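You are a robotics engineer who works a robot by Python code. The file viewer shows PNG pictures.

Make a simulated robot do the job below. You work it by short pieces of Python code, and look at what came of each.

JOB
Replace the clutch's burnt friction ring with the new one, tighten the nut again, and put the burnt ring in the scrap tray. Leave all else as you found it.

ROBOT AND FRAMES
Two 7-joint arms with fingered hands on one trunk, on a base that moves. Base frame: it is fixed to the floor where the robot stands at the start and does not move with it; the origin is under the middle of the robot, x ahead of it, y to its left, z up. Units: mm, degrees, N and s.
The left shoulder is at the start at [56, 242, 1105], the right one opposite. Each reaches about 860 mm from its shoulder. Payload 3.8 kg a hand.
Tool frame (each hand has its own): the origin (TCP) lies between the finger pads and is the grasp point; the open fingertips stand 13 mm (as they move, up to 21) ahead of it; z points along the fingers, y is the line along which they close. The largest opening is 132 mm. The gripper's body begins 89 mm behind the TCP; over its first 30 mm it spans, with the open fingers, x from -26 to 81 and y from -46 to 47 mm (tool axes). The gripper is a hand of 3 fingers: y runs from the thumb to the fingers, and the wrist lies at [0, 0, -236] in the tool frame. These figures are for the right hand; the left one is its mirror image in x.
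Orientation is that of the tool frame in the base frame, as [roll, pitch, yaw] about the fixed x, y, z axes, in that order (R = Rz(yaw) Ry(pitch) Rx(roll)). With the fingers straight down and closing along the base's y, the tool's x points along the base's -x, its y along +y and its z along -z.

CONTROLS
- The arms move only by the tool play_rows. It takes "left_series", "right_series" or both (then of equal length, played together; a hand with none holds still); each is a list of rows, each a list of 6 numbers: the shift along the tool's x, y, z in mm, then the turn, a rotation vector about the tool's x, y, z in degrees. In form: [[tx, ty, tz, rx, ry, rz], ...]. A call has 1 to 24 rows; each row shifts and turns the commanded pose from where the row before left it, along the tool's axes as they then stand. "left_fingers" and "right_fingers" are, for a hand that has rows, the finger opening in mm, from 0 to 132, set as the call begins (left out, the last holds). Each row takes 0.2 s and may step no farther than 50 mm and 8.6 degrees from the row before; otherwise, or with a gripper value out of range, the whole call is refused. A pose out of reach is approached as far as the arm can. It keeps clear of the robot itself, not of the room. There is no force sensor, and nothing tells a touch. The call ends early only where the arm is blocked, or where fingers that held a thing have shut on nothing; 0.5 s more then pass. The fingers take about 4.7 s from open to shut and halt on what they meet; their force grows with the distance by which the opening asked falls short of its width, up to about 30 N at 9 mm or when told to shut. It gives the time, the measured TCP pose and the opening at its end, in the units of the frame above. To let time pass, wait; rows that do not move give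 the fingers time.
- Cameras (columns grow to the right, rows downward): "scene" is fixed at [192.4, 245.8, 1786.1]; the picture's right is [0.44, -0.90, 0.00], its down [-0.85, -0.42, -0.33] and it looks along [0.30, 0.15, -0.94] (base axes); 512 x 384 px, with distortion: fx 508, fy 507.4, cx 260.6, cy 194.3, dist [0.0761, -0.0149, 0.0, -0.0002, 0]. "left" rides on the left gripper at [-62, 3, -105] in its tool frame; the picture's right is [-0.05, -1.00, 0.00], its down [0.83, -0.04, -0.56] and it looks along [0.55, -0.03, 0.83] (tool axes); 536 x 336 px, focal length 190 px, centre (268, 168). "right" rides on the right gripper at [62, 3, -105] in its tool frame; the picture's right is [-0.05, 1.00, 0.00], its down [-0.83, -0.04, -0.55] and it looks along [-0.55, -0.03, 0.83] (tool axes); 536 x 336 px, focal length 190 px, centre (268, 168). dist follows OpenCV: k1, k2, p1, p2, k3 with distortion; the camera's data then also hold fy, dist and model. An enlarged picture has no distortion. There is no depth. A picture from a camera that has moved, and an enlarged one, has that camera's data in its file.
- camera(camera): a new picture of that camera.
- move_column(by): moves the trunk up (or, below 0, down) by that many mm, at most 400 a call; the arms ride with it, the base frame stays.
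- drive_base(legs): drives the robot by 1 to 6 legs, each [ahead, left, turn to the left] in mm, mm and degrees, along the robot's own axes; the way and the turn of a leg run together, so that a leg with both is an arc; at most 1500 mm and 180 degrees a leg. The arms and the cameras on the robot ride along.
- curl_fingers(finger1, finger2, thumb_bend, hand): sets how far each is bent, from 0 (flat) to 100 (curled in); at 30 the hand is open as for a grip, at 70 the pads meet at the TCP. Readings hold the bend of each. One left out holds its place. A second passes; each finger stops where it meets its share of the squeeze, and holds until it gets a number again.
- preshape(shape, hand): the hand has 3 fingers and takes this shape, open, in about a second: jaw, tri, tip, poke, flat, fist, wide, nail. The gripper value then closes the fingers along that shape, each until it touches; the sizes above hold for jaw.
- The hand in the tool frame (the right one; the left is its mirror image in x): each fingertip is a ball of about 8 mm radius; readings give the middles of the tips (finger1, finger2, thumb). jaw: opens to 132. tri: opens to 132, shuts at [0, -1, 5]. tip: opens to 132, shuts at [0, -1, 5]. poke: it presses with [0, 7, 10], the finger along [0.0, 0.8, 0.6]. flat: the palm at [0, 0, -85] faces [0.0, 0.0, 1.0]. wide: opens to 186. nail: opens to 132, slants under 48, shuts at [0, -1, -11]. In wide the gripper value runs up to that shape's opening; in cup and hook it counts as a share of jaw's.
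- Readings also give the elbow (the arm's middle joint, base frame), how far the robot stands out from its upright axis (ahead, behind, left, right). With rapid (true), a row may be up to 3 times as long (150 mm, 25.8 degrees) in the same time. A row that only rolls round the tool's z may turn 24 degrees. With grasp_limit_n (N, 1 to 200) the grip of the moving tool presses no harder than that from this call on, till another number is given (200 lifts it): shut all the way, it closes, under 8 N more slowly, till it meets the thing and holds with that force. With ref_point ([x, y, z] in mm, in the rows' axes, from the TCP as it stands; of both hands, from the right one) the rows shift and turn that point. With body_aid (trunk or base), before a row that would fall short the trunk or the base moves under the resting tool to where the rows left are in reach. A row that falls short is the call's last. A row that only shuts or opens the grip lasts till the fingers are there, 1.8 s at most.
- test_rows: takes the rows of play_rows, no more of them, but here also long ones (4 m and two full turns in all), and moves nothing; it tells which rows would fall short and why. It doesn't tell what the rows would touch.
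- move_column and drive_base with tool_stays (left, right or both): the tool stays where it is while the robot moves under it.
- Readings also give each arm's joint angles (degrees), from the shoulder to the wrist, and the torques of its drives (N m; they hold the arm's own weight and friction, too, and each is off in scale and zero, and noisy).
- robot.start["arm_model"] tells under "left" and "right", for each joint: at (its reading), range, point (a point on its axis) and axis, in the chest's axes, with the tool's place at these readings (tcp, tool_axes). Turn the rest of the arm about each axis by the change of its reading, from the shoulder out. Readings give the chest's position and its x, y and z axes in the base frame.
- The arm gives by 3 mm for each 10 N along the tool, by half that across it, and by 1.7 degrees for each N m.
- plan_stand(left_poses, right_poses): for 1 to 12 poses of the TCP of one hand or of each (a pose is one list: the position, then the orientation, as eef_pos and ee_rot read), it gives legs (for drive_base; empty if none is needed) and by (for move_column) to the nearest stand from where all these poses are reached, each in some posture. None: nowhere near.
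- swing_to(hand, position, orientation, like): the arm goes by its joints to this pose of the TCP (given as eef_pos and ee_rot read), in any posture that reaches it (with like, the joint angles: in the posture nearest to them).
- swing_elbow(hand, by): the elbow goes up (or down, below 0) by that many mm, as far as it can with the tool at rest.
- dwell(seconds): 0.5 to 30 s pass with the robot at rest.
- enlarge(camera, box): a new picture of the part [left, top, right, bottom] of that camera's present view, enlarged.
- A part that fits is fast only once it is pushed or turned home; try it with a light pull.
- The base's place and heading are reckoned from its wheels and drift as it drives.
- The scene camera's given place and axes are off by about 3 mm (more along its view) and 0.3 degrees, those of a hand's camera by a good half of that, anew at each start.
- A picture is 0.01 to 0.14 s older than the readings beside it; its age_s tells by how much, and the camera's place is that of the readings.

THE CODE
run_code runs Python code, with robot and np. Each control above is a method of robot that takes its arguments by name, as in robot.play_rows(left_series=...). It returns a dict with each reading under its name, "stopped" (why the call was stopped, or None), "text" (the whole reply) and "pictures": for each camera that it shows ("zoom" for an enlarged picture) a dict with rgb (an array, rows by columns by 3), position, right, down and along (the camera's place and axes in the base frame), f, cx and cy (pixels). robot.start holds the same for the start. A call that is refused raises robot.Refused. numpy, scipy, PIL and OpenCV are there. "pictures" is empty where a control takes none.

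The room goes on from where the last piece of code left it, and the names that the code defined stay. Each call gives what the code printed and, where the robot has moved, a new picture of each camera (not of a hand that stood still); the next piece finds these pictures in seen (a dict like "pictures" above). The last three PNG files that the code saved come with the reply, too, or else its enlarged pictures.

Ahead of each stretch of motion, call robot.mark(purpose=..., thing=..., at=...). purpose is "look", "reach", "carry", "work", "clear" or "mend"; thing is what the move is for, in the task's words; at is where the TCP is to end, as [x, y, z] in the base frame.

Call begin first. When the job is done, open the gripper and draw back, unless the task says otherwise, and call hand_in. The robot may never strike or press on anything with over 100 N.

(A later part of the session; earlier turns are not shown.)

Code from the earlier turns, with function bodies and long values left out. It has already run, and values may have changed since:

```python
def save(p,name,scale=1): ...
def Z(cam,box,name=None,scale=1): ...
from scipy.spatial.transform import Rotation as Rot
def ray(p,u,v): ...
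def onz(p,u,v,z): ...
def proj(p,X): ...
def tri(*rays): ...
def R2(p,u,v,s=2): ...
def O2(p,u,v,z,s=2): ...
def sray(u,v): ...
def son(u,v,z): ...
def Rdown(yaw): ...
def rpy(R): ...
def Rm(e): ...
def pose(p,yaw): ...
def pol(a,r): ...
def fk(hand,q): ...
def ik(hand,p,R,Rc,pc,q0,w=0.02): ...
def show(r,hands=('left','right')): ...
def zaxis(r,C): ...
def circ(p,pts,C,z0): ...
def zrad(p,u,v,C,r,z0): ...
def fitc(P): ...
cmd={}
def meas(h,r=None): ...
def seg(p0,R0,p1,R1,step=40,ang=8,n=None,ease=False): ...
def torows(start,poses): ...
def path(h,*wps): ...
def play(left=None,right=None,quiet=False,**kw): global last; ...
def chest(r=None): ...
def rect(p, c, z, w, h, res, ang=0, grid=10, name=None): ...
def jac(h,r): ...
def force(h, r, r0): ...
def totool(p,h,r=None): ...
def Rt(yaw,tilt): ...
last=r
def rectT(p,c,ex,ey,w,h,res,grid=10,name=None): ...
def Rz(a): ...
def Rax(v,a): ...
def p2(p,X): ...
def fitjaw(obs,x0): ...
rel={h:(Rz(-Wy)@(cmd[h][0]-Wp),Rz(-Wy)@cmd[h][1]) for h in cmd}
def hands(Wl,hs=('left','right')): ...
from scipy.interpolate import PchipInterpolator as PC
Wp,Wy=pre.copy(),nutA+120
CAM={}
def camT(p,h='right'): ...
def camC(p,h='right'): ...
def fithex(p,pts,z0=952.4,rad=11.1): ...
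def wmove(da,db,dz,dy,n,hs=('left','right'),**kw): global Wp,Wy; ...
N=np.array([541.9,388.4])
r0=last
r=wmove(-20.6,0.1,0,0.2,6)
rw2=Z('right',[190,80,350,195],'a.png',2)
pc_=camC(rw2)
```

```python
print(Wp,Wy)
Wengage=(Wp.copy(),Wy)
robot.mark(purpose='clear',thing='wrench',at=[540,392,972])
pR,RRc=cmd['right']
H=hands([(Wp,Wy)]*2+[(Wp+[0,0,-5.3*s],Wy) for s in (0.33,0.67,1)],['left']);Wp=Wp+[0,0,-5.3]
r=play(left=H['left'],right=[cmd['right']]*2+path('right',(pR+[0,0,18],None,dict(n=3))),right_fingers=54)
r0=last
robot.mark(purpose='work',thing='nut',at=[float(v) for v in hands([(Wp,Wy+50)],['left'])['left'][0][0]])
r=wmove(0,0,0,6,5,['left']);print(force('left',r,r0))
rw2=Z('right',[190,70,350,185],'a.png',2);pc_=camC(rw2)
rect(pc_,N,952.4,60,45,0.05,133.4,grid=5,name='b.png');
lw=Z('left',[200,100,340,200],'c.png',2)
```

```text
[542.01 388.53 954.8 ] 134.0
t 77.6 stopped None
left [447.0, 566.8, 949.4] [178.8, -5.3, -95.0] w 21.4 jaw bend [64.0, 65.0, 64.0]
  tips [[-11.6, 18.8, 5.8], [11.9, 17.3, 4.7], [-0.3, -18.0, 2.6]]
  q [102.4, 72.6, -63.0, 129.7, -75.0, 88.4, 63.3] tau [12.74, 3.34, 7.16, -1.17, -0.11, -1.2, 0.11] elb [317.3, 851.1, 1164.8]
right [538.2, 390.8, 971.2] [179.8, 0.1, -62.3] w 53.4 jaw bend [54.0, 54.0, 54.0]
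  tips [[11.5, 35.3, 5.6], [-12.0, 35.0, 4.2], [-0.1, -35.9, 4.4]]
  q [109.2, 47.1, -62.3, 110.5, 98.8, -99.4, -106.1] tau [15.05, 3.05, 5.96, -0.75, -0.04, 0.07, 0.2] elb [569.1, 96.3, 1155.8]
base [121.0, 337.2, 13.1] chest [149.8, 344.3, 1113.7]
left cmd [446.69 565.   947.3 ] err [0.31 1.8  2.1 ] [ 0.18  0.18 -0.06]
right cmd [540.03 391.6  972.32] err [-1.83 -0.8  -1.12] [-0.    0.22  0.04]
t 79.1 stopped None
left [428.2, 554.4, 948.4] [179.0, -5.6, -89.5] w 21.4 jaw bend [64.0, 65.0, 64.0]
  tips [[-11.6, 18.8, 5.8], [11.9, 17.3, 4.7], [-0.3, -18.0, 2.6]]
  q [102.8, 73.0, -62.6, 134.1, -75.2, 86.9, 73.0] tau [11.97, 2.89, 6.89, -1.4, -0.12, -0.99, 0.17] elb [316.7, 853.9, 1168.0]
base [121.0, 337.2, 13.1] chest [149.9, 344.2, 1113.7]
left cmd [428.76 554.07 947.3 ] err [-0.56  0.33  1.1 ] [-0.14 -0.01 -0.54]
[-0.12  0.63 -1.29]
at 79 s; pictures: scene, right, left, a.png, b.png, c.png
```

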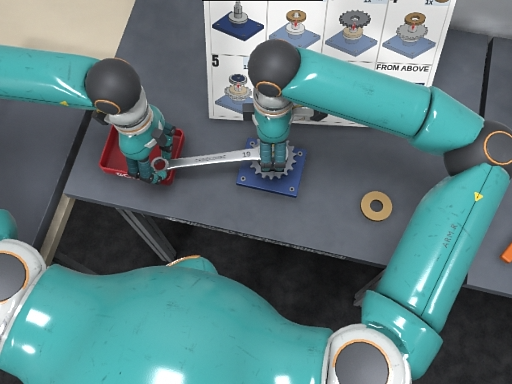

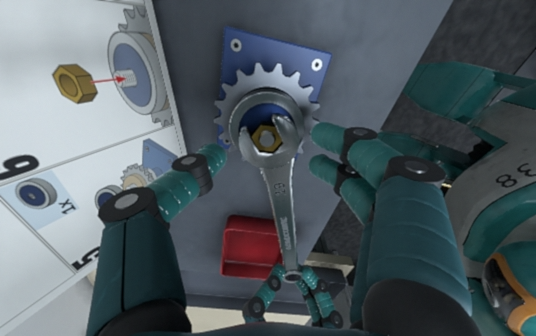

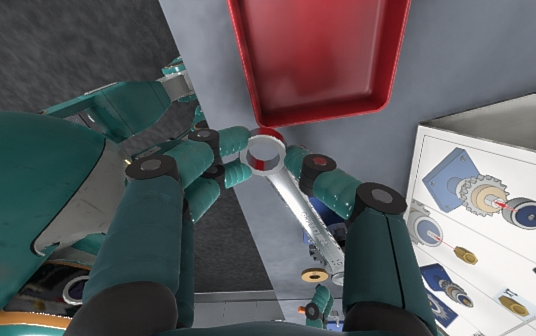

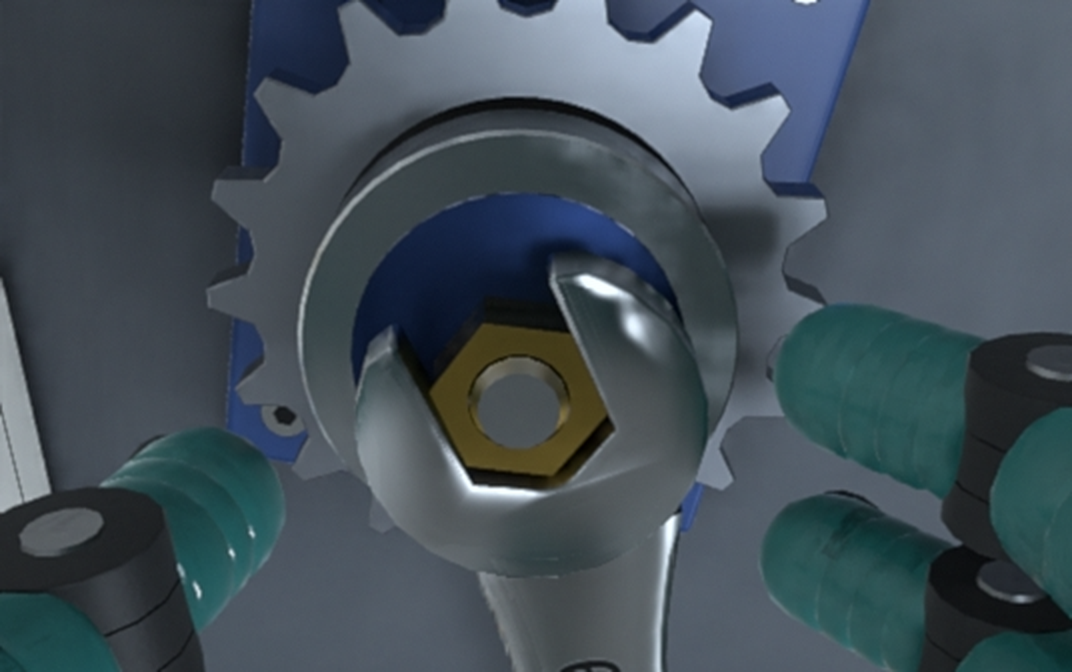

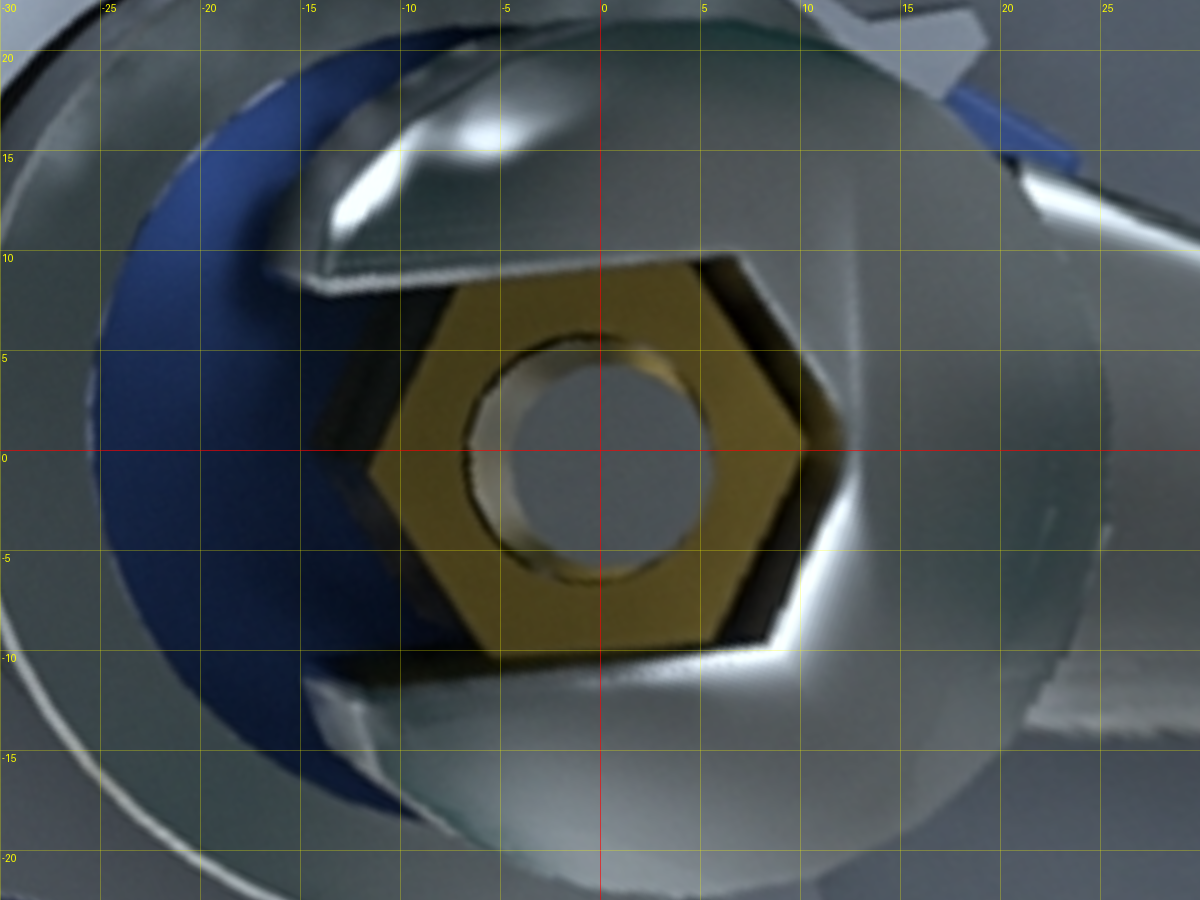

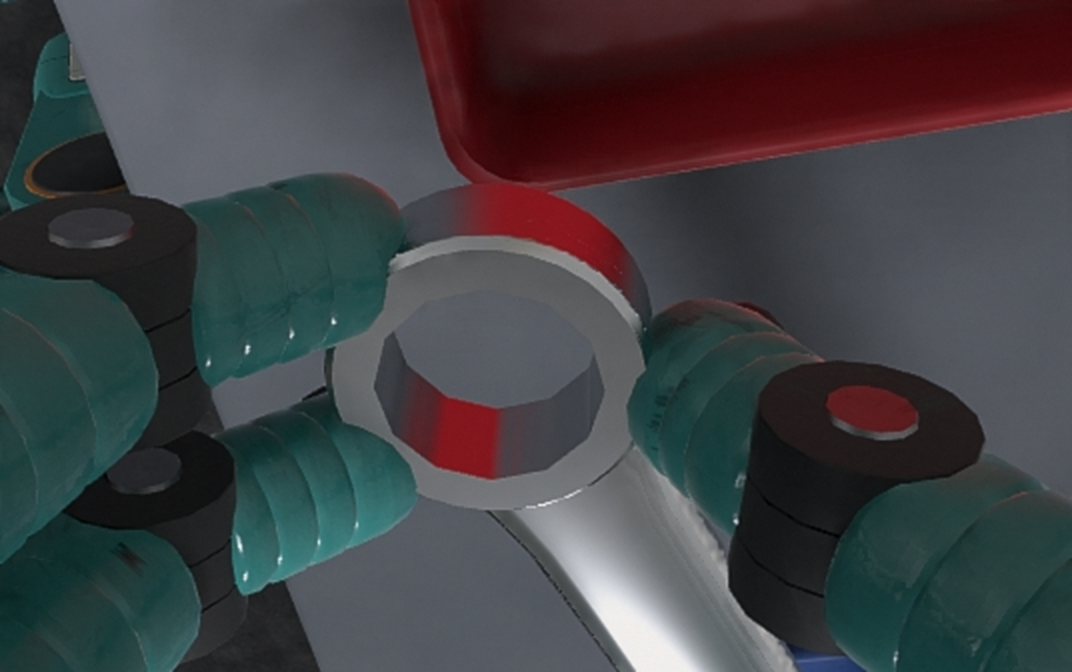

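```python
def nutang(name=None):
    p=Z('right',[200,80,340,200]);pc_=camC(p)
    im=rect(pc_,N,952.4,60,45,0.05,133.4,grid=5,name=name)
    return pc_
print(robot.test_rows(left_series=torows(cmd['left'],hands([(Wp,Wy+a) for a in range(4,48,4)],['left'])['left']))['text'])
r=wmove(0.5,0,0,10,5,['left']);nutang('a.png')
r=wmove(0,0,0,14,5,['left']);nutang('b.png')
lw=Z('left',[200,100,340,200],'c.png',2)
```

```text
left hand would fall short: row 6, 7, 8, 9, 10, 11 (row 6: joint 4, 6 at its end (1 is at the shoulder); short by 4.0 mm and 1.0 degrees; the last pose is in reach with the trunk moved by -50.0 mm; with body_aid the robot looks for a place from which the rows are in reach)
left fingertips at the last pose, as now bent (base frame): [[324.0, 424.0, 942.0], [342.0, 409.0, 944.0], [359.0, 442.0, 945.0]]
t 80.5 stopped None
left [401.6, 533.3, 948.5] [179.2, -5.1, -79.0] w 21.0 jaw bend [64.0, 65.0, 64.0]
  tips [[-11.6, 18.8, 5.8], [11.9, 17.3, 4.7], [-0.3, -18.0, 2.6]]
  q [105.0, 70.7, -62.9, 140.3, -75.6, 85.7, 92.1] tau [12.4, 3.23, 6.3, -1.89, -0.25, -0.79, 0.11] elb [329.7, 845.4, 1173.3]
base [121.0, 337.2, 13.1] chest [149.9, 344.0, 1113.7]
left cmd [401.35 532.21 947.3 ] err [0.25 1.09 1.2 ] [ 0.39 -0.13 -0.02]
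t 81.9 stopped None
left [372.2, 498.6, 947.5] [178.4, -5.3, -66.0] w 20.6 jaw bend [63.0, 64.0, 64.0]
  tips [[-11.6, 18.8, 5.8], [11.6, 17.6, 5.4], [0.7, -17.3, 2.7]]
  q [82.7, 44.4, -33.8, 144.0, -80.5, 114.9, 123.3] tau [13.01, 3.52, 5.93, -2.08, -1.68, -0.77, 0.14] elb [385.2, 780.2, 1030.6]
base [120.9, 337.2, 13.1] chest [149.9, 343.5, 1113.5]
left cmd [370.84 494.02 947.3 ] err [1.36 4.58 0.2 ] [-0.1  0.6 -1.1]
at 82 s; pictures: scene, left, a.png, b.png, c.png
```

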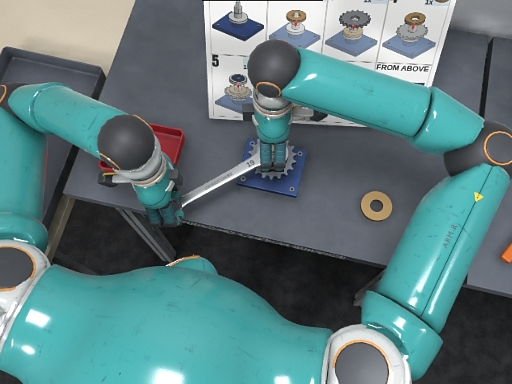

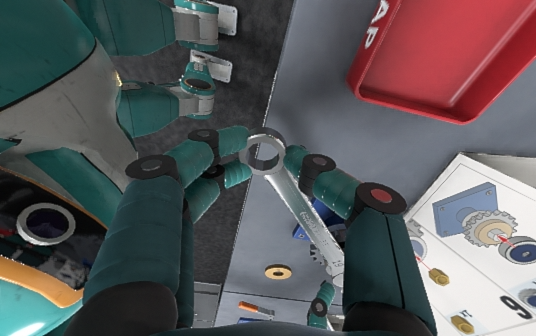

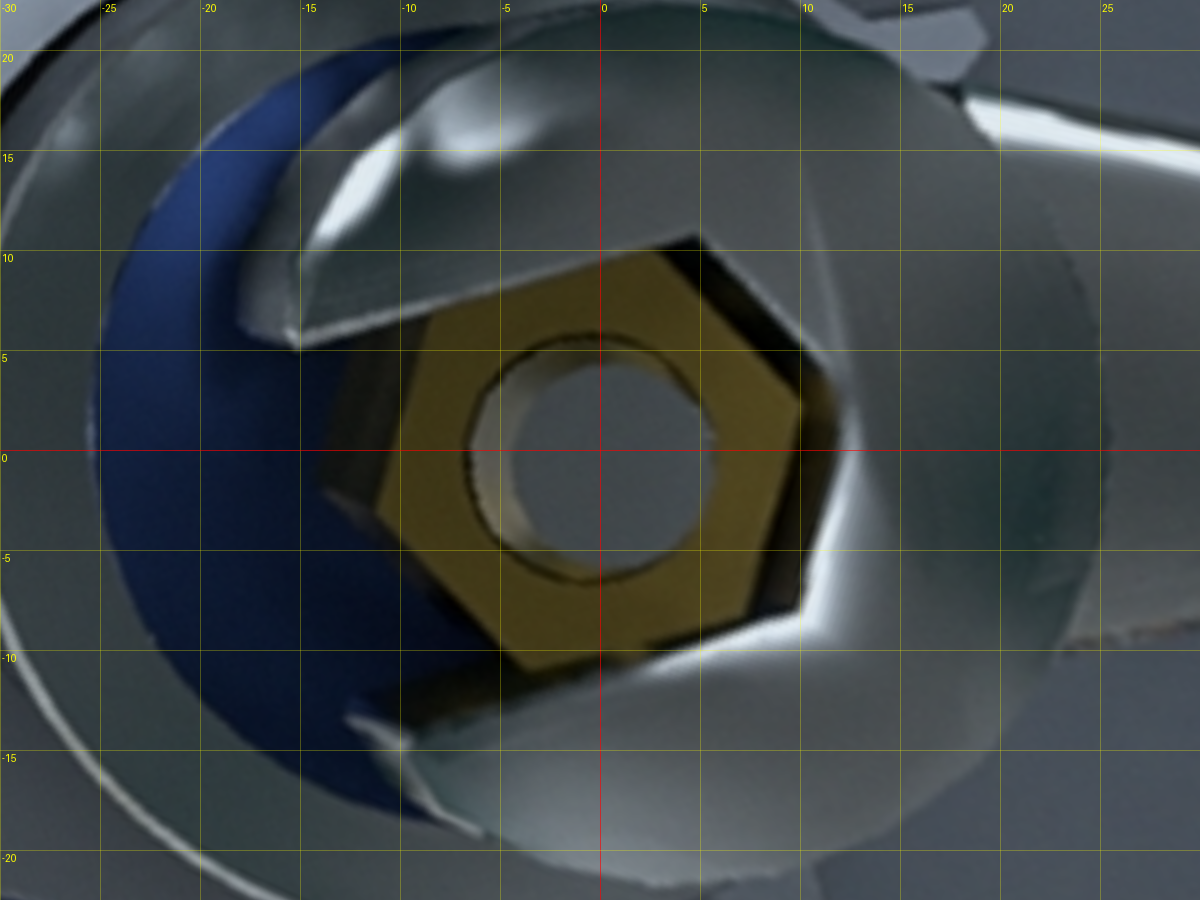

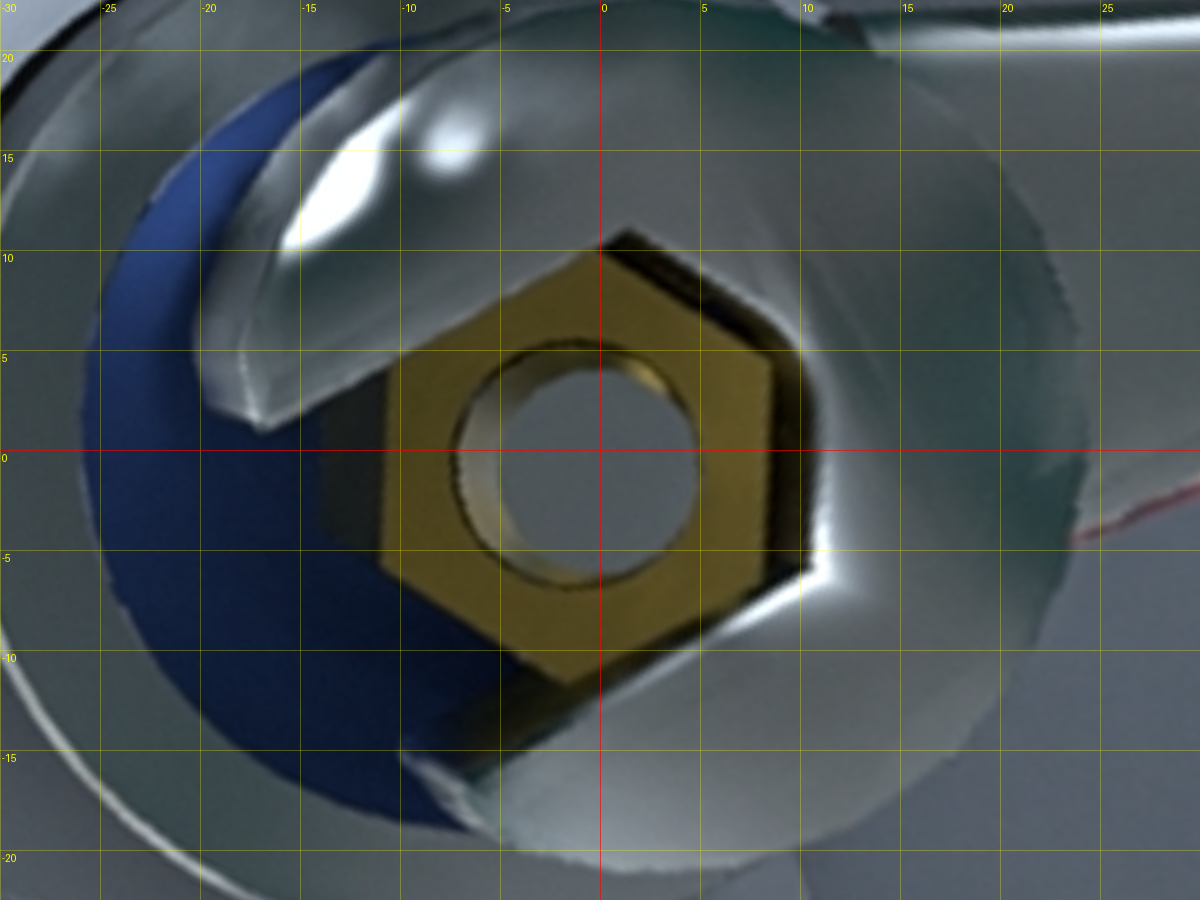

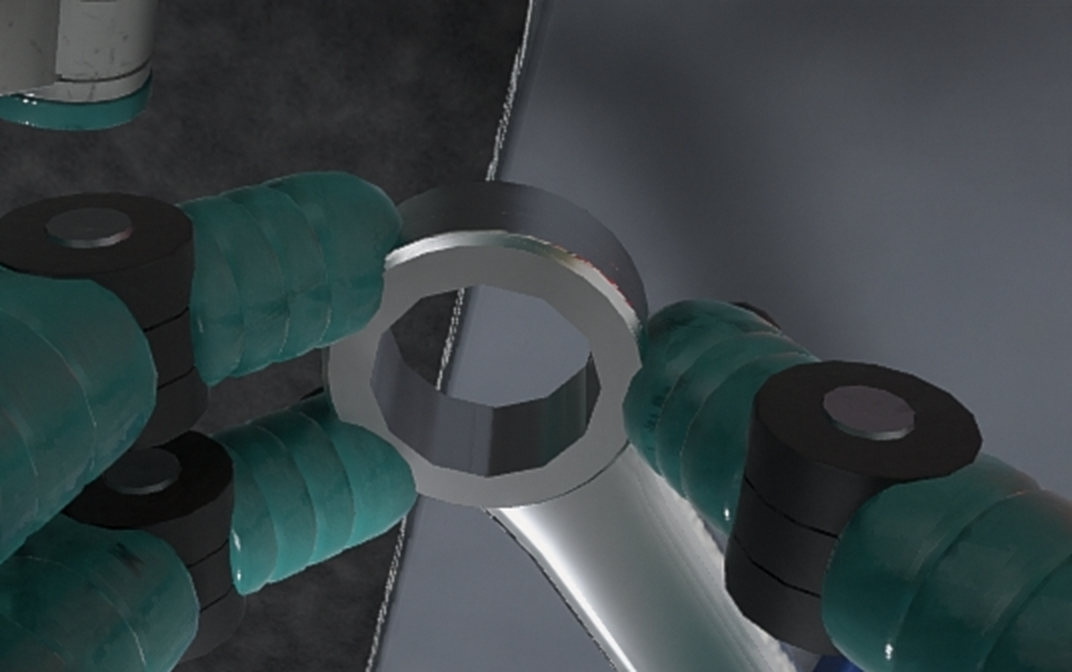

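```python
Wp=Wengage[0]+[0,0,0.3];Wy=163.0
H=hands([(Wp,Wy)])
robot.mark(purpose='reach',thing='wrench',at=[float(v) for v in H['right'][0][0]])
pl=H['left'][0][0]+np.r_[pol(149,0.6),0]
r=play(left=path('left',(pl,H['left'][0][1],dict(n=4))),right=path('right',(H['right'][0][0]+[0,0,13],H['right'][0][1],dict(n=4)),(H['right'][0][0],None,dict(n=2))))
rw2=Z('right',[190,80,350,195],'a.png',2)
lw=Z('left',[200,100,340,200],'c.png',2)
```

```text
t 83.5 stopped None
left [373.6, 501.5, 954.0] [178.6, -5.2, -67.3] w 20.6 jaw bend [63.0, 65.0, 64.0]
  tips [[-11.6, 18.8, 5.8], [11.4, 17.2, 4.5], [0.1, -18.4, 2.1]]
  q [87.6, 50.3, -38.0, 143.7, -78.3, 108.3, 120.2] tau [12.74, 4.14, 6.02, -1.92, -1.25, -0.62, 0.09] elb [380.3, 797.1, 1065.2]
right [537.6, 390.3, 955.4] [180.0, 0.1, -33.2] w 53.4 jaw bend [54.0, 54.0, 54.0]
  tips [[11.5, 35.3, 5.6], [-12.0, 35.0, 4.2], [-0.1, -35.9, 4.4]]
  q [107.1, 46.6, -62.9, 111.7, 96.5, -98.6, -134.6] tau [14.28, 2.67, 5.59, -0.87, -0.08, 0.17, 0.22] elb [566.9, 98.5, 1141.4]
base [121.0, 337.2, 13.1] chest [150.1, 343.5, 1113.6]
left cmd [372.57 496.97 952.9 ] err [1.03 4.53 1.1 ] [ 0.09  0.46 -1.38]
right cmd [538.8  390.26 954.62] err [-1.2   0.04  0.78] [0.05 0.08 0.14]
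at 83 s; pictures: scene, right, left, a.png, c.png
```

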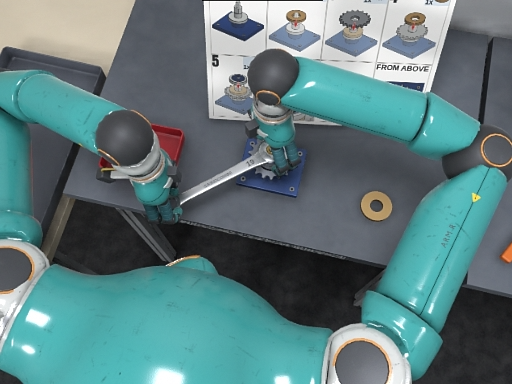

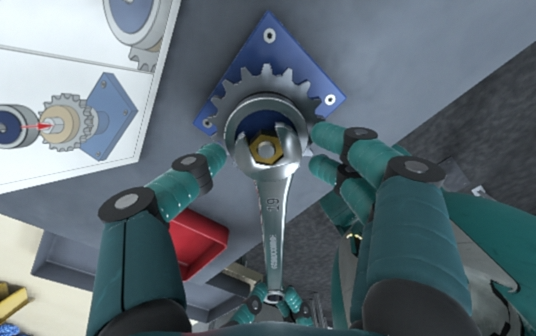

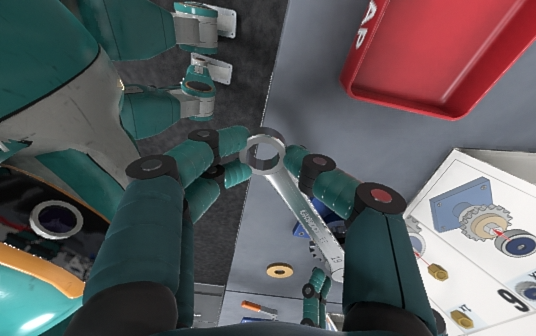

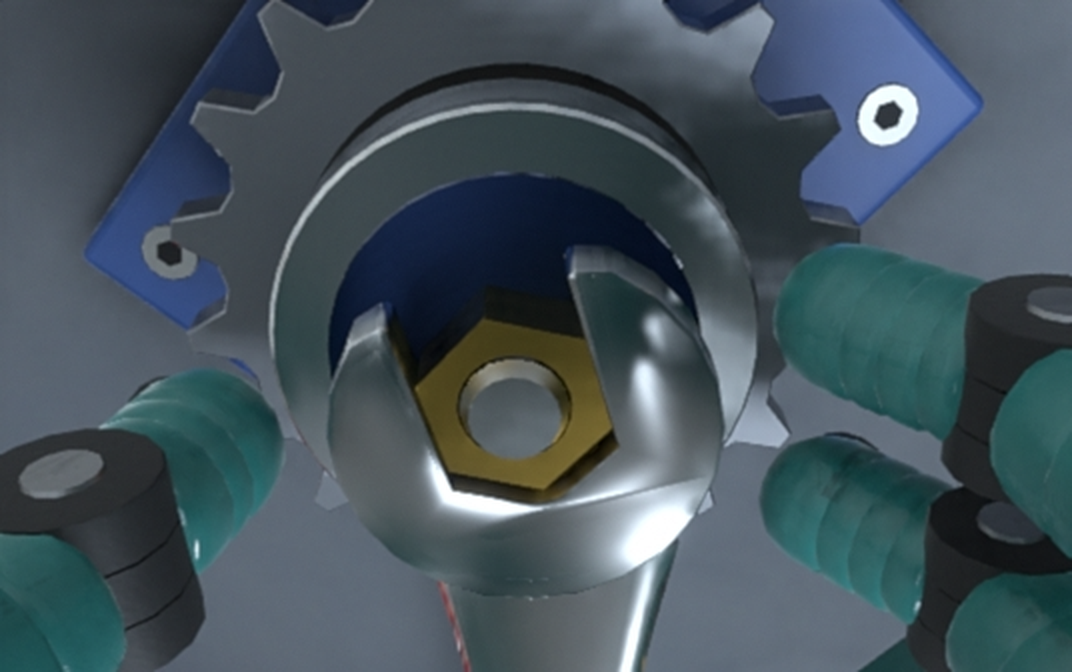

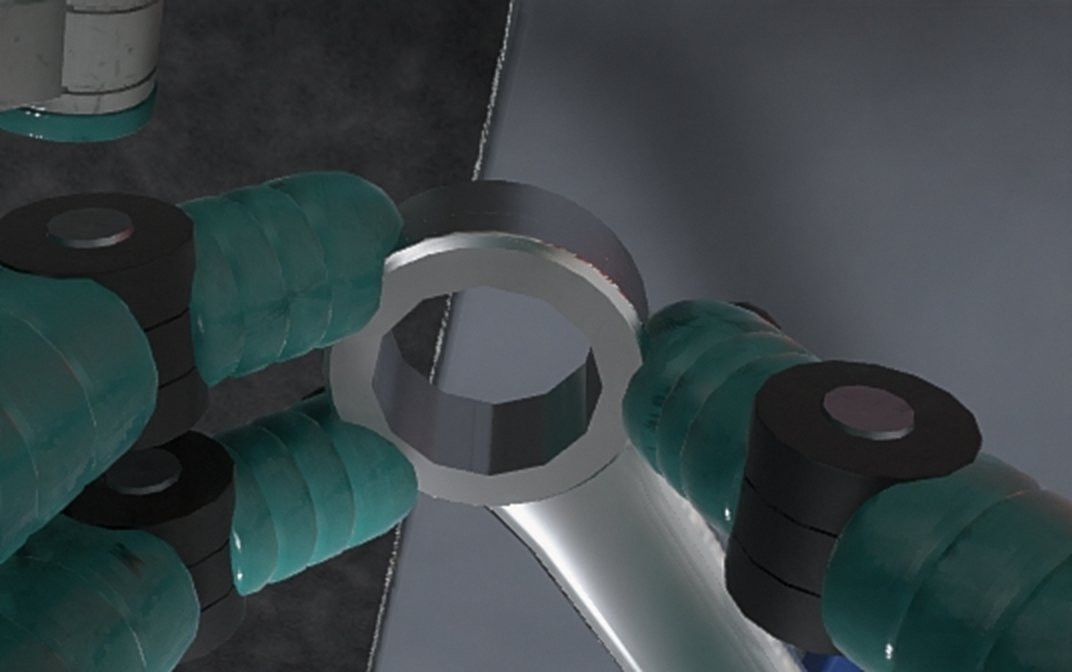

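```python
cmd['left']=(cmd['left'][0]+[1.9,3.2,-0.3],Rot.from_rotvec([0,0.45,-1.1],degrees=True).as_matrix()@cmd['left'][1])
r=play(right=[(cmd['right'][0]+cmd['right'][1]@[0.2,-0.6,0.6],cmd['right'][1])],right_fingers=0,grasp_limit_n=12,quiet=True)
if last['right_width']>38: r=play(right=[cmd['right']],right_fingers=0,grasp_limit_n=12,quiet=True)
show(last,['right'])
Wy=162.0;Wp=Wp+[0,0,-0.5]
parkA=104.7+15.5
park=np.r_[np.array([512.7,536.9])-pol(parkA,3),903.2]
kk=[0,3,7,12,15,17]
pp=PC(kk,np.array([np.r_[Wp,Wy],np.r_[Wp+[0,0,16],Wy-0.6],[535,430,972,147],np.r_[park[0]+1,park[1]-6,935,parkA+1.5],np.r_[park[:2],909,parkA],np.r_[park,parkA]]))(np.arange(1,18))
H=hands([(v[:3],v[3]) for v in pp])
print(robot.test_rows(left_series=torows(cmd['left'],H['left']),right_series=torows(cmd['right'],H['right']))['text'])
rw2=Z('right',[190,80,350,195],'a.png',2)
```

```text
t 84.9 stopped None
right [537.9, 390.6, 952.9] [180.0, -0.2, -33.4] w 36.8 jaw bend [59.0, 58.0, 59.0]
  tips [[12.0, 25.7, 4.6], [-12.2, 27.3, 4.8], [0.3, -25.7, 3.9]]
  q [107.0, 46.5, -63.0, 111.4, 96.3, -98.6, -134.8] tau [14.94, 2.76, 5.99, -0.6, -0.04, 0.25, 0.21] elb [566.9, 98.5, 1141.4]
base [121.0, 337.2, 13.1] chest [150.2, 343.5, 1113.6]
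every row is in reach
left fingertips at the last pose, as now bent (base frame): [[452.0, 746.0, 898.0], [446.0, 723.0, 900.0], [483.0, 723.0, 900.0]]
right fingertips at the last pose, as now bent (base frame): [[489.0, 520.0, 898.0], [483.0, 543.0, 898.0], [537.0, 544.0, 899.0]]
at 85 s; pictures: scene, right, a.png
```

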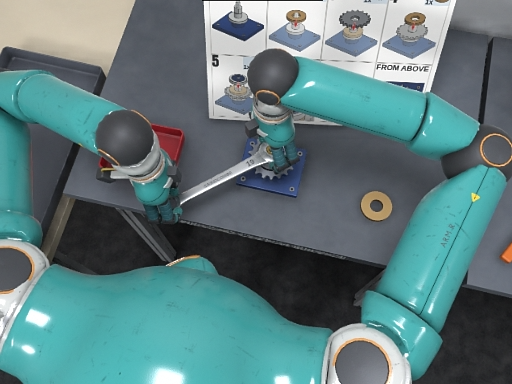

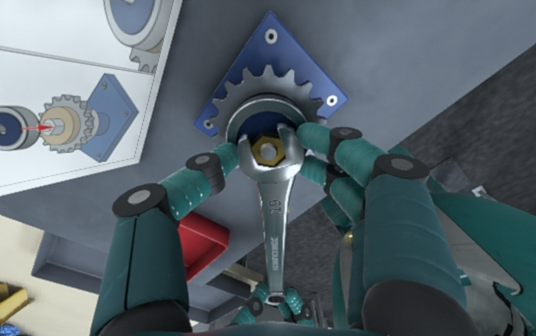

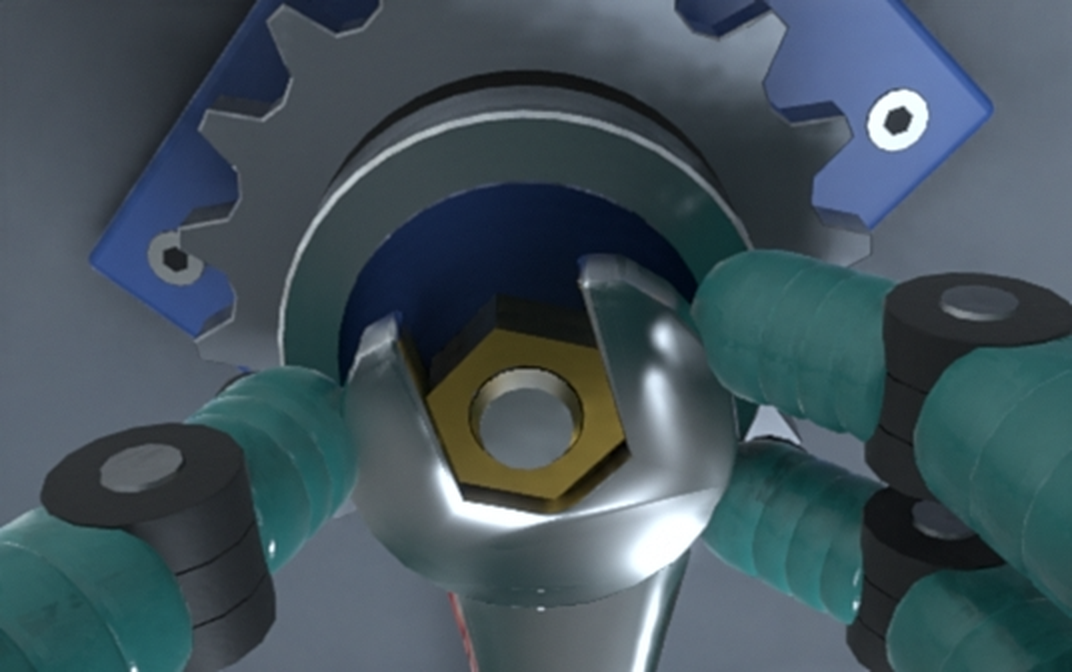

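```python
rel['left']=(rel['left'][0]+np.r_[pol(-15,0.5),0],rel['left'][1])
H=hands([(v[:3],v[3]) for v in pp]);print(np.array(torows(cmd['left'],H['left']))[:2],np.array(torows(cmd['right'],H['right']))[:2])
robot.mark(purpose='carry',thing='wrench',at=[float(v) for v in H['right'][-1][0]])
r=play(**H);Wp,Wy=park.copy(),parkA
rw2=Z('right',[150,100,400,320],'a.png',2)
lw=Z('left',[150,90,400,300],'b.png',2)
sh=Z('scene',[70,90,230,190],'c.png',2)
```

```text
[[ 0.83 -0.02 -7.07  0.41  0.18  0.02]
 [ 0.16 -0.51 -5.91 -0.02 -0.    0.21]] [[-0.21  0.53 -7.42  0.    0.    1.07]
 [-0.   -0.01 -5.89  0.    0.    0.21]]
t 88.7 stopped None
left [465.3, 729.5, 904.3] [179.1, -5.2, -109.1] w 20.8 jaw bend [64.0, 65.0, 64.0]
  tips [[-11.6, 18.8, 5.8], [11.4, 17.2, 4.5], [0.4, -17.9, 4.0]]
  q [65.3, 82.4, -33.0, 116.2, -84.0, 97.1, 17.8] tau [10.89, 8.8, 7.29, 0.02, 0.2, -0.39, 0.25] elb [223.4, 896.0, 1097.5]
right [511.9, 536.0, 904.4] [-179.7, 0.0, -76.0] w 36.4 jaw bend [59.0, 59.0, 59.0]
  tips [[12.0, 25.7, 4.6], [-12.2, 27.3, 4.8], [0.4, -27.4, 4.3]]
  q [112.0, 21.2, -71.6, 87.7, 89.9, -92.5, -90.8] tau [15.93, 2.95, 6.22, 0.2, 0.2, 0.39, 0.26] elb [551.5, 239.9, 1128.0]
base [121.0, 337.2, 13.1] chest [150.2, 343.5, 1114.6]
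left cmd [463.6 728.9 901. ] err [1.7 0.6 3.3] [ 0.21 -0.19 -0.33]
right cmd [513.02 537.75 902.72] err [-1.12 -1.75  1.68] [ 0.07 -0.29  0.14]
at 89 s; pictures: scene, right, left, a.png, b.png, c.png
```

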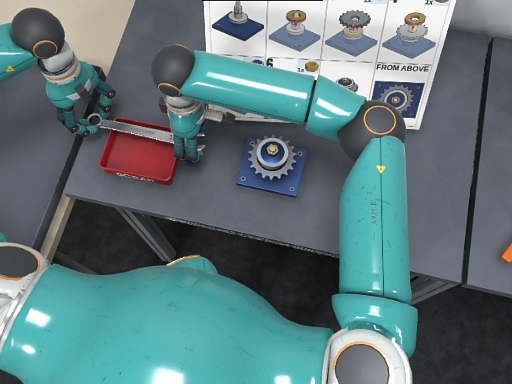

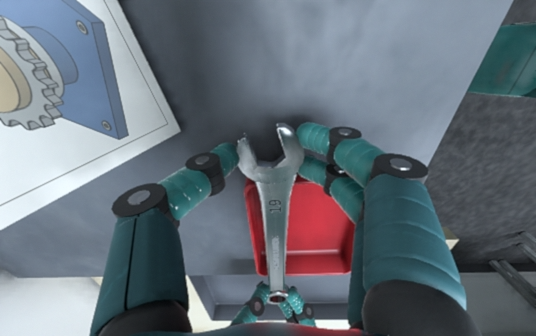

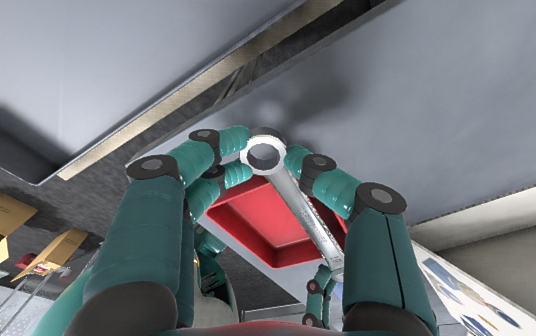

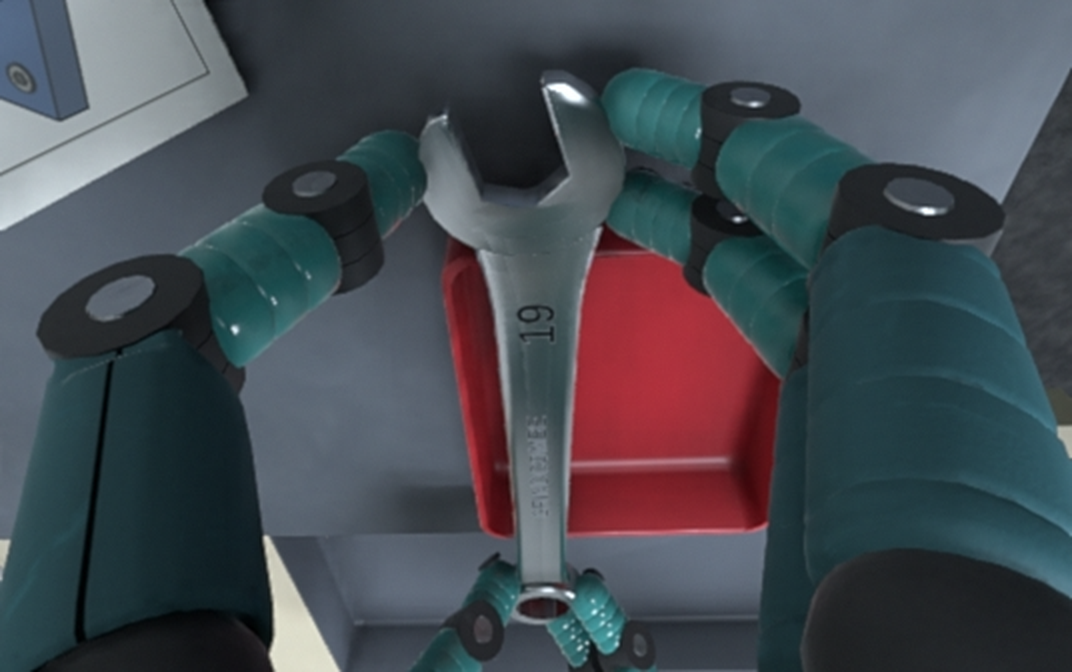

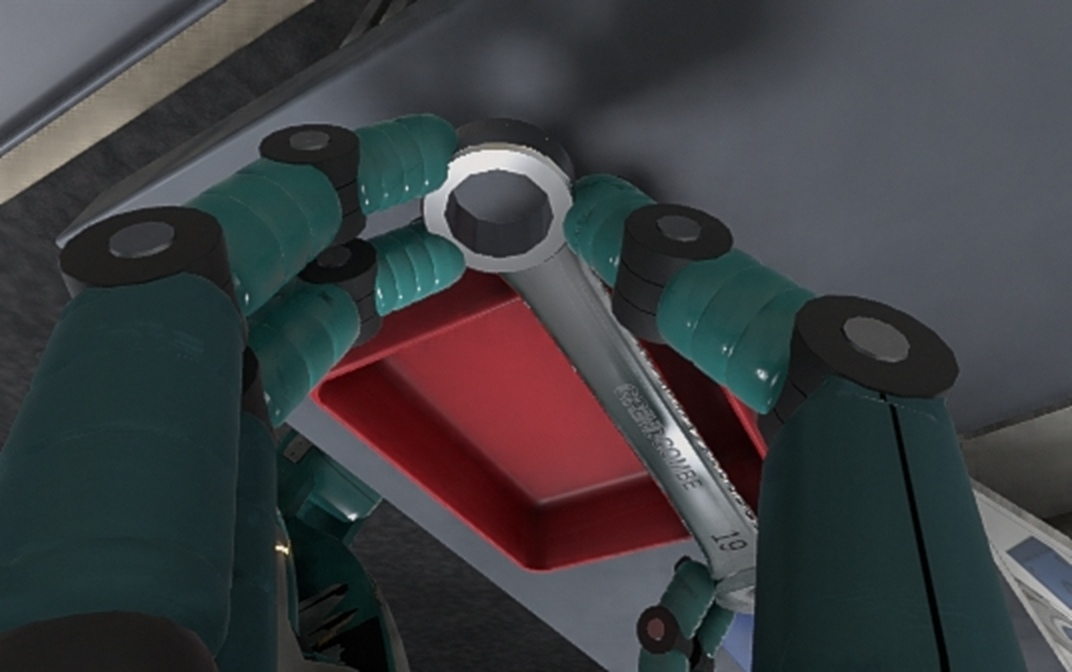

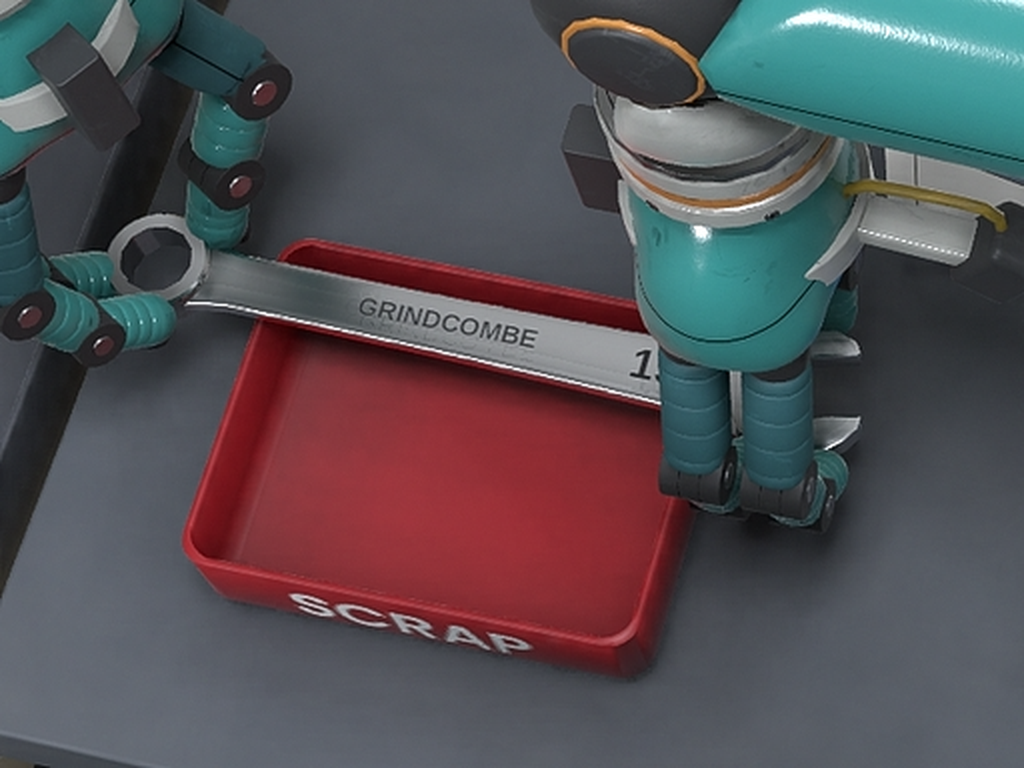

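```python
parkL,parkR=cmd['left'],cmd['right']
robot.mark(purpose='clear',thing='wrench',at=[513,538,940])
r=play(left=[cmd['left']]*3+path('left',(parkL[0]+[0,0,38],None,dict(n=2))),right=[cmd['right']]*3+path('right',(parkR[0]+[0,0,38],None,dict(n=2))),left_fingers=42,right_fingers=54,quiet=True)
robot.mark(purpose='reach',thing='nut',at=[541.5,388.5,952])
def spline(h,kk,pts):
    # pts: [x,y,z,yaw] after the start; tool kept pointing down
    p,R=cmd[h];y0=np.degrees(np.arctan2(R[1,0],R[0,0]));y0+=360*np.round((YAW[h]-y0)/360)
    v=PC([0]+kk,np.array([np.r_[p,y0]]+[np.array(q,float) for q in pts]))(np.arange(1,kk[-1]+1));YAW[h]=v[-1,3]
    return [(q[:3],Rdown(q[3])) for q in v]
YAW={'right':284,'left':250}
PR=spline('right',[4,11,14],[[520,490,985,210],[540,395,985,70],[541.5,388.5,975,42]])
r=play(left=path('left',([470,715,990],235,dict(n=8))),right=PR,right_fingers=32,left_fingers=74,rapid=True)
rw2=Z('right',[190,70,350,185],'a.png',2);pc_=camC(rw2)
rect(pc_,N,952.4,60,45,0.05,0,grid=5,name='b.png');
sh=Z('scene',[70,90,230,190],'c.png',2)
```

```text
t 94.1 stopped None
left [470.3, 715.9, 992.4] [179.8, 0.1, -124.8] w 73.2 jaw bend [48.0, 48.0, 48.0]
  tips [[-11.2, 45.4, 5.4], [11.7, 45.7, 4.5], [0.0, -46.2, 4.2]]
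  q [84.1, 84.3, -39.4, 117.4, -77.7, 104.3, 8.4] tau [11.27, 7.1, 6.66, -0.87, 0.06, 0.08, 0.04] elb [243.1, 890.9, 1150.6]
right [541.3, 387.7, 974.8] [180.0, -0.2, 41.7] w 31.5 jaw bend [61.0, 60.0, 60.0]
  tips [[11.6, 24.0, 4.8], [-12.1, 23.8, 5.0], [0.2, -25.1, 3.9]]
  q [121.9, 51.6, -79.1, 110.9, 106.0, -86.4, 146.7] tau [14.73, 3.18, 5.49, -1.99, -0.1, 0.17, 0.12] elb [553.3, 90.2, 1221.2]
base [121.0, 337.2, 13.1] chest [150.5, 343.7, 1114.6]
left cmd [470. 715. 990.] err [0.3 0.9 2.4] [0.2  0.11 0.2 ]
right cmd [541.5 388.5 975. ] err [-0.2 -0.8 -0.2] [ 0.13 -0.15 -0.3 ]
at 94 s; pictures: scene, right, left, a.png, b.png, c.png
```

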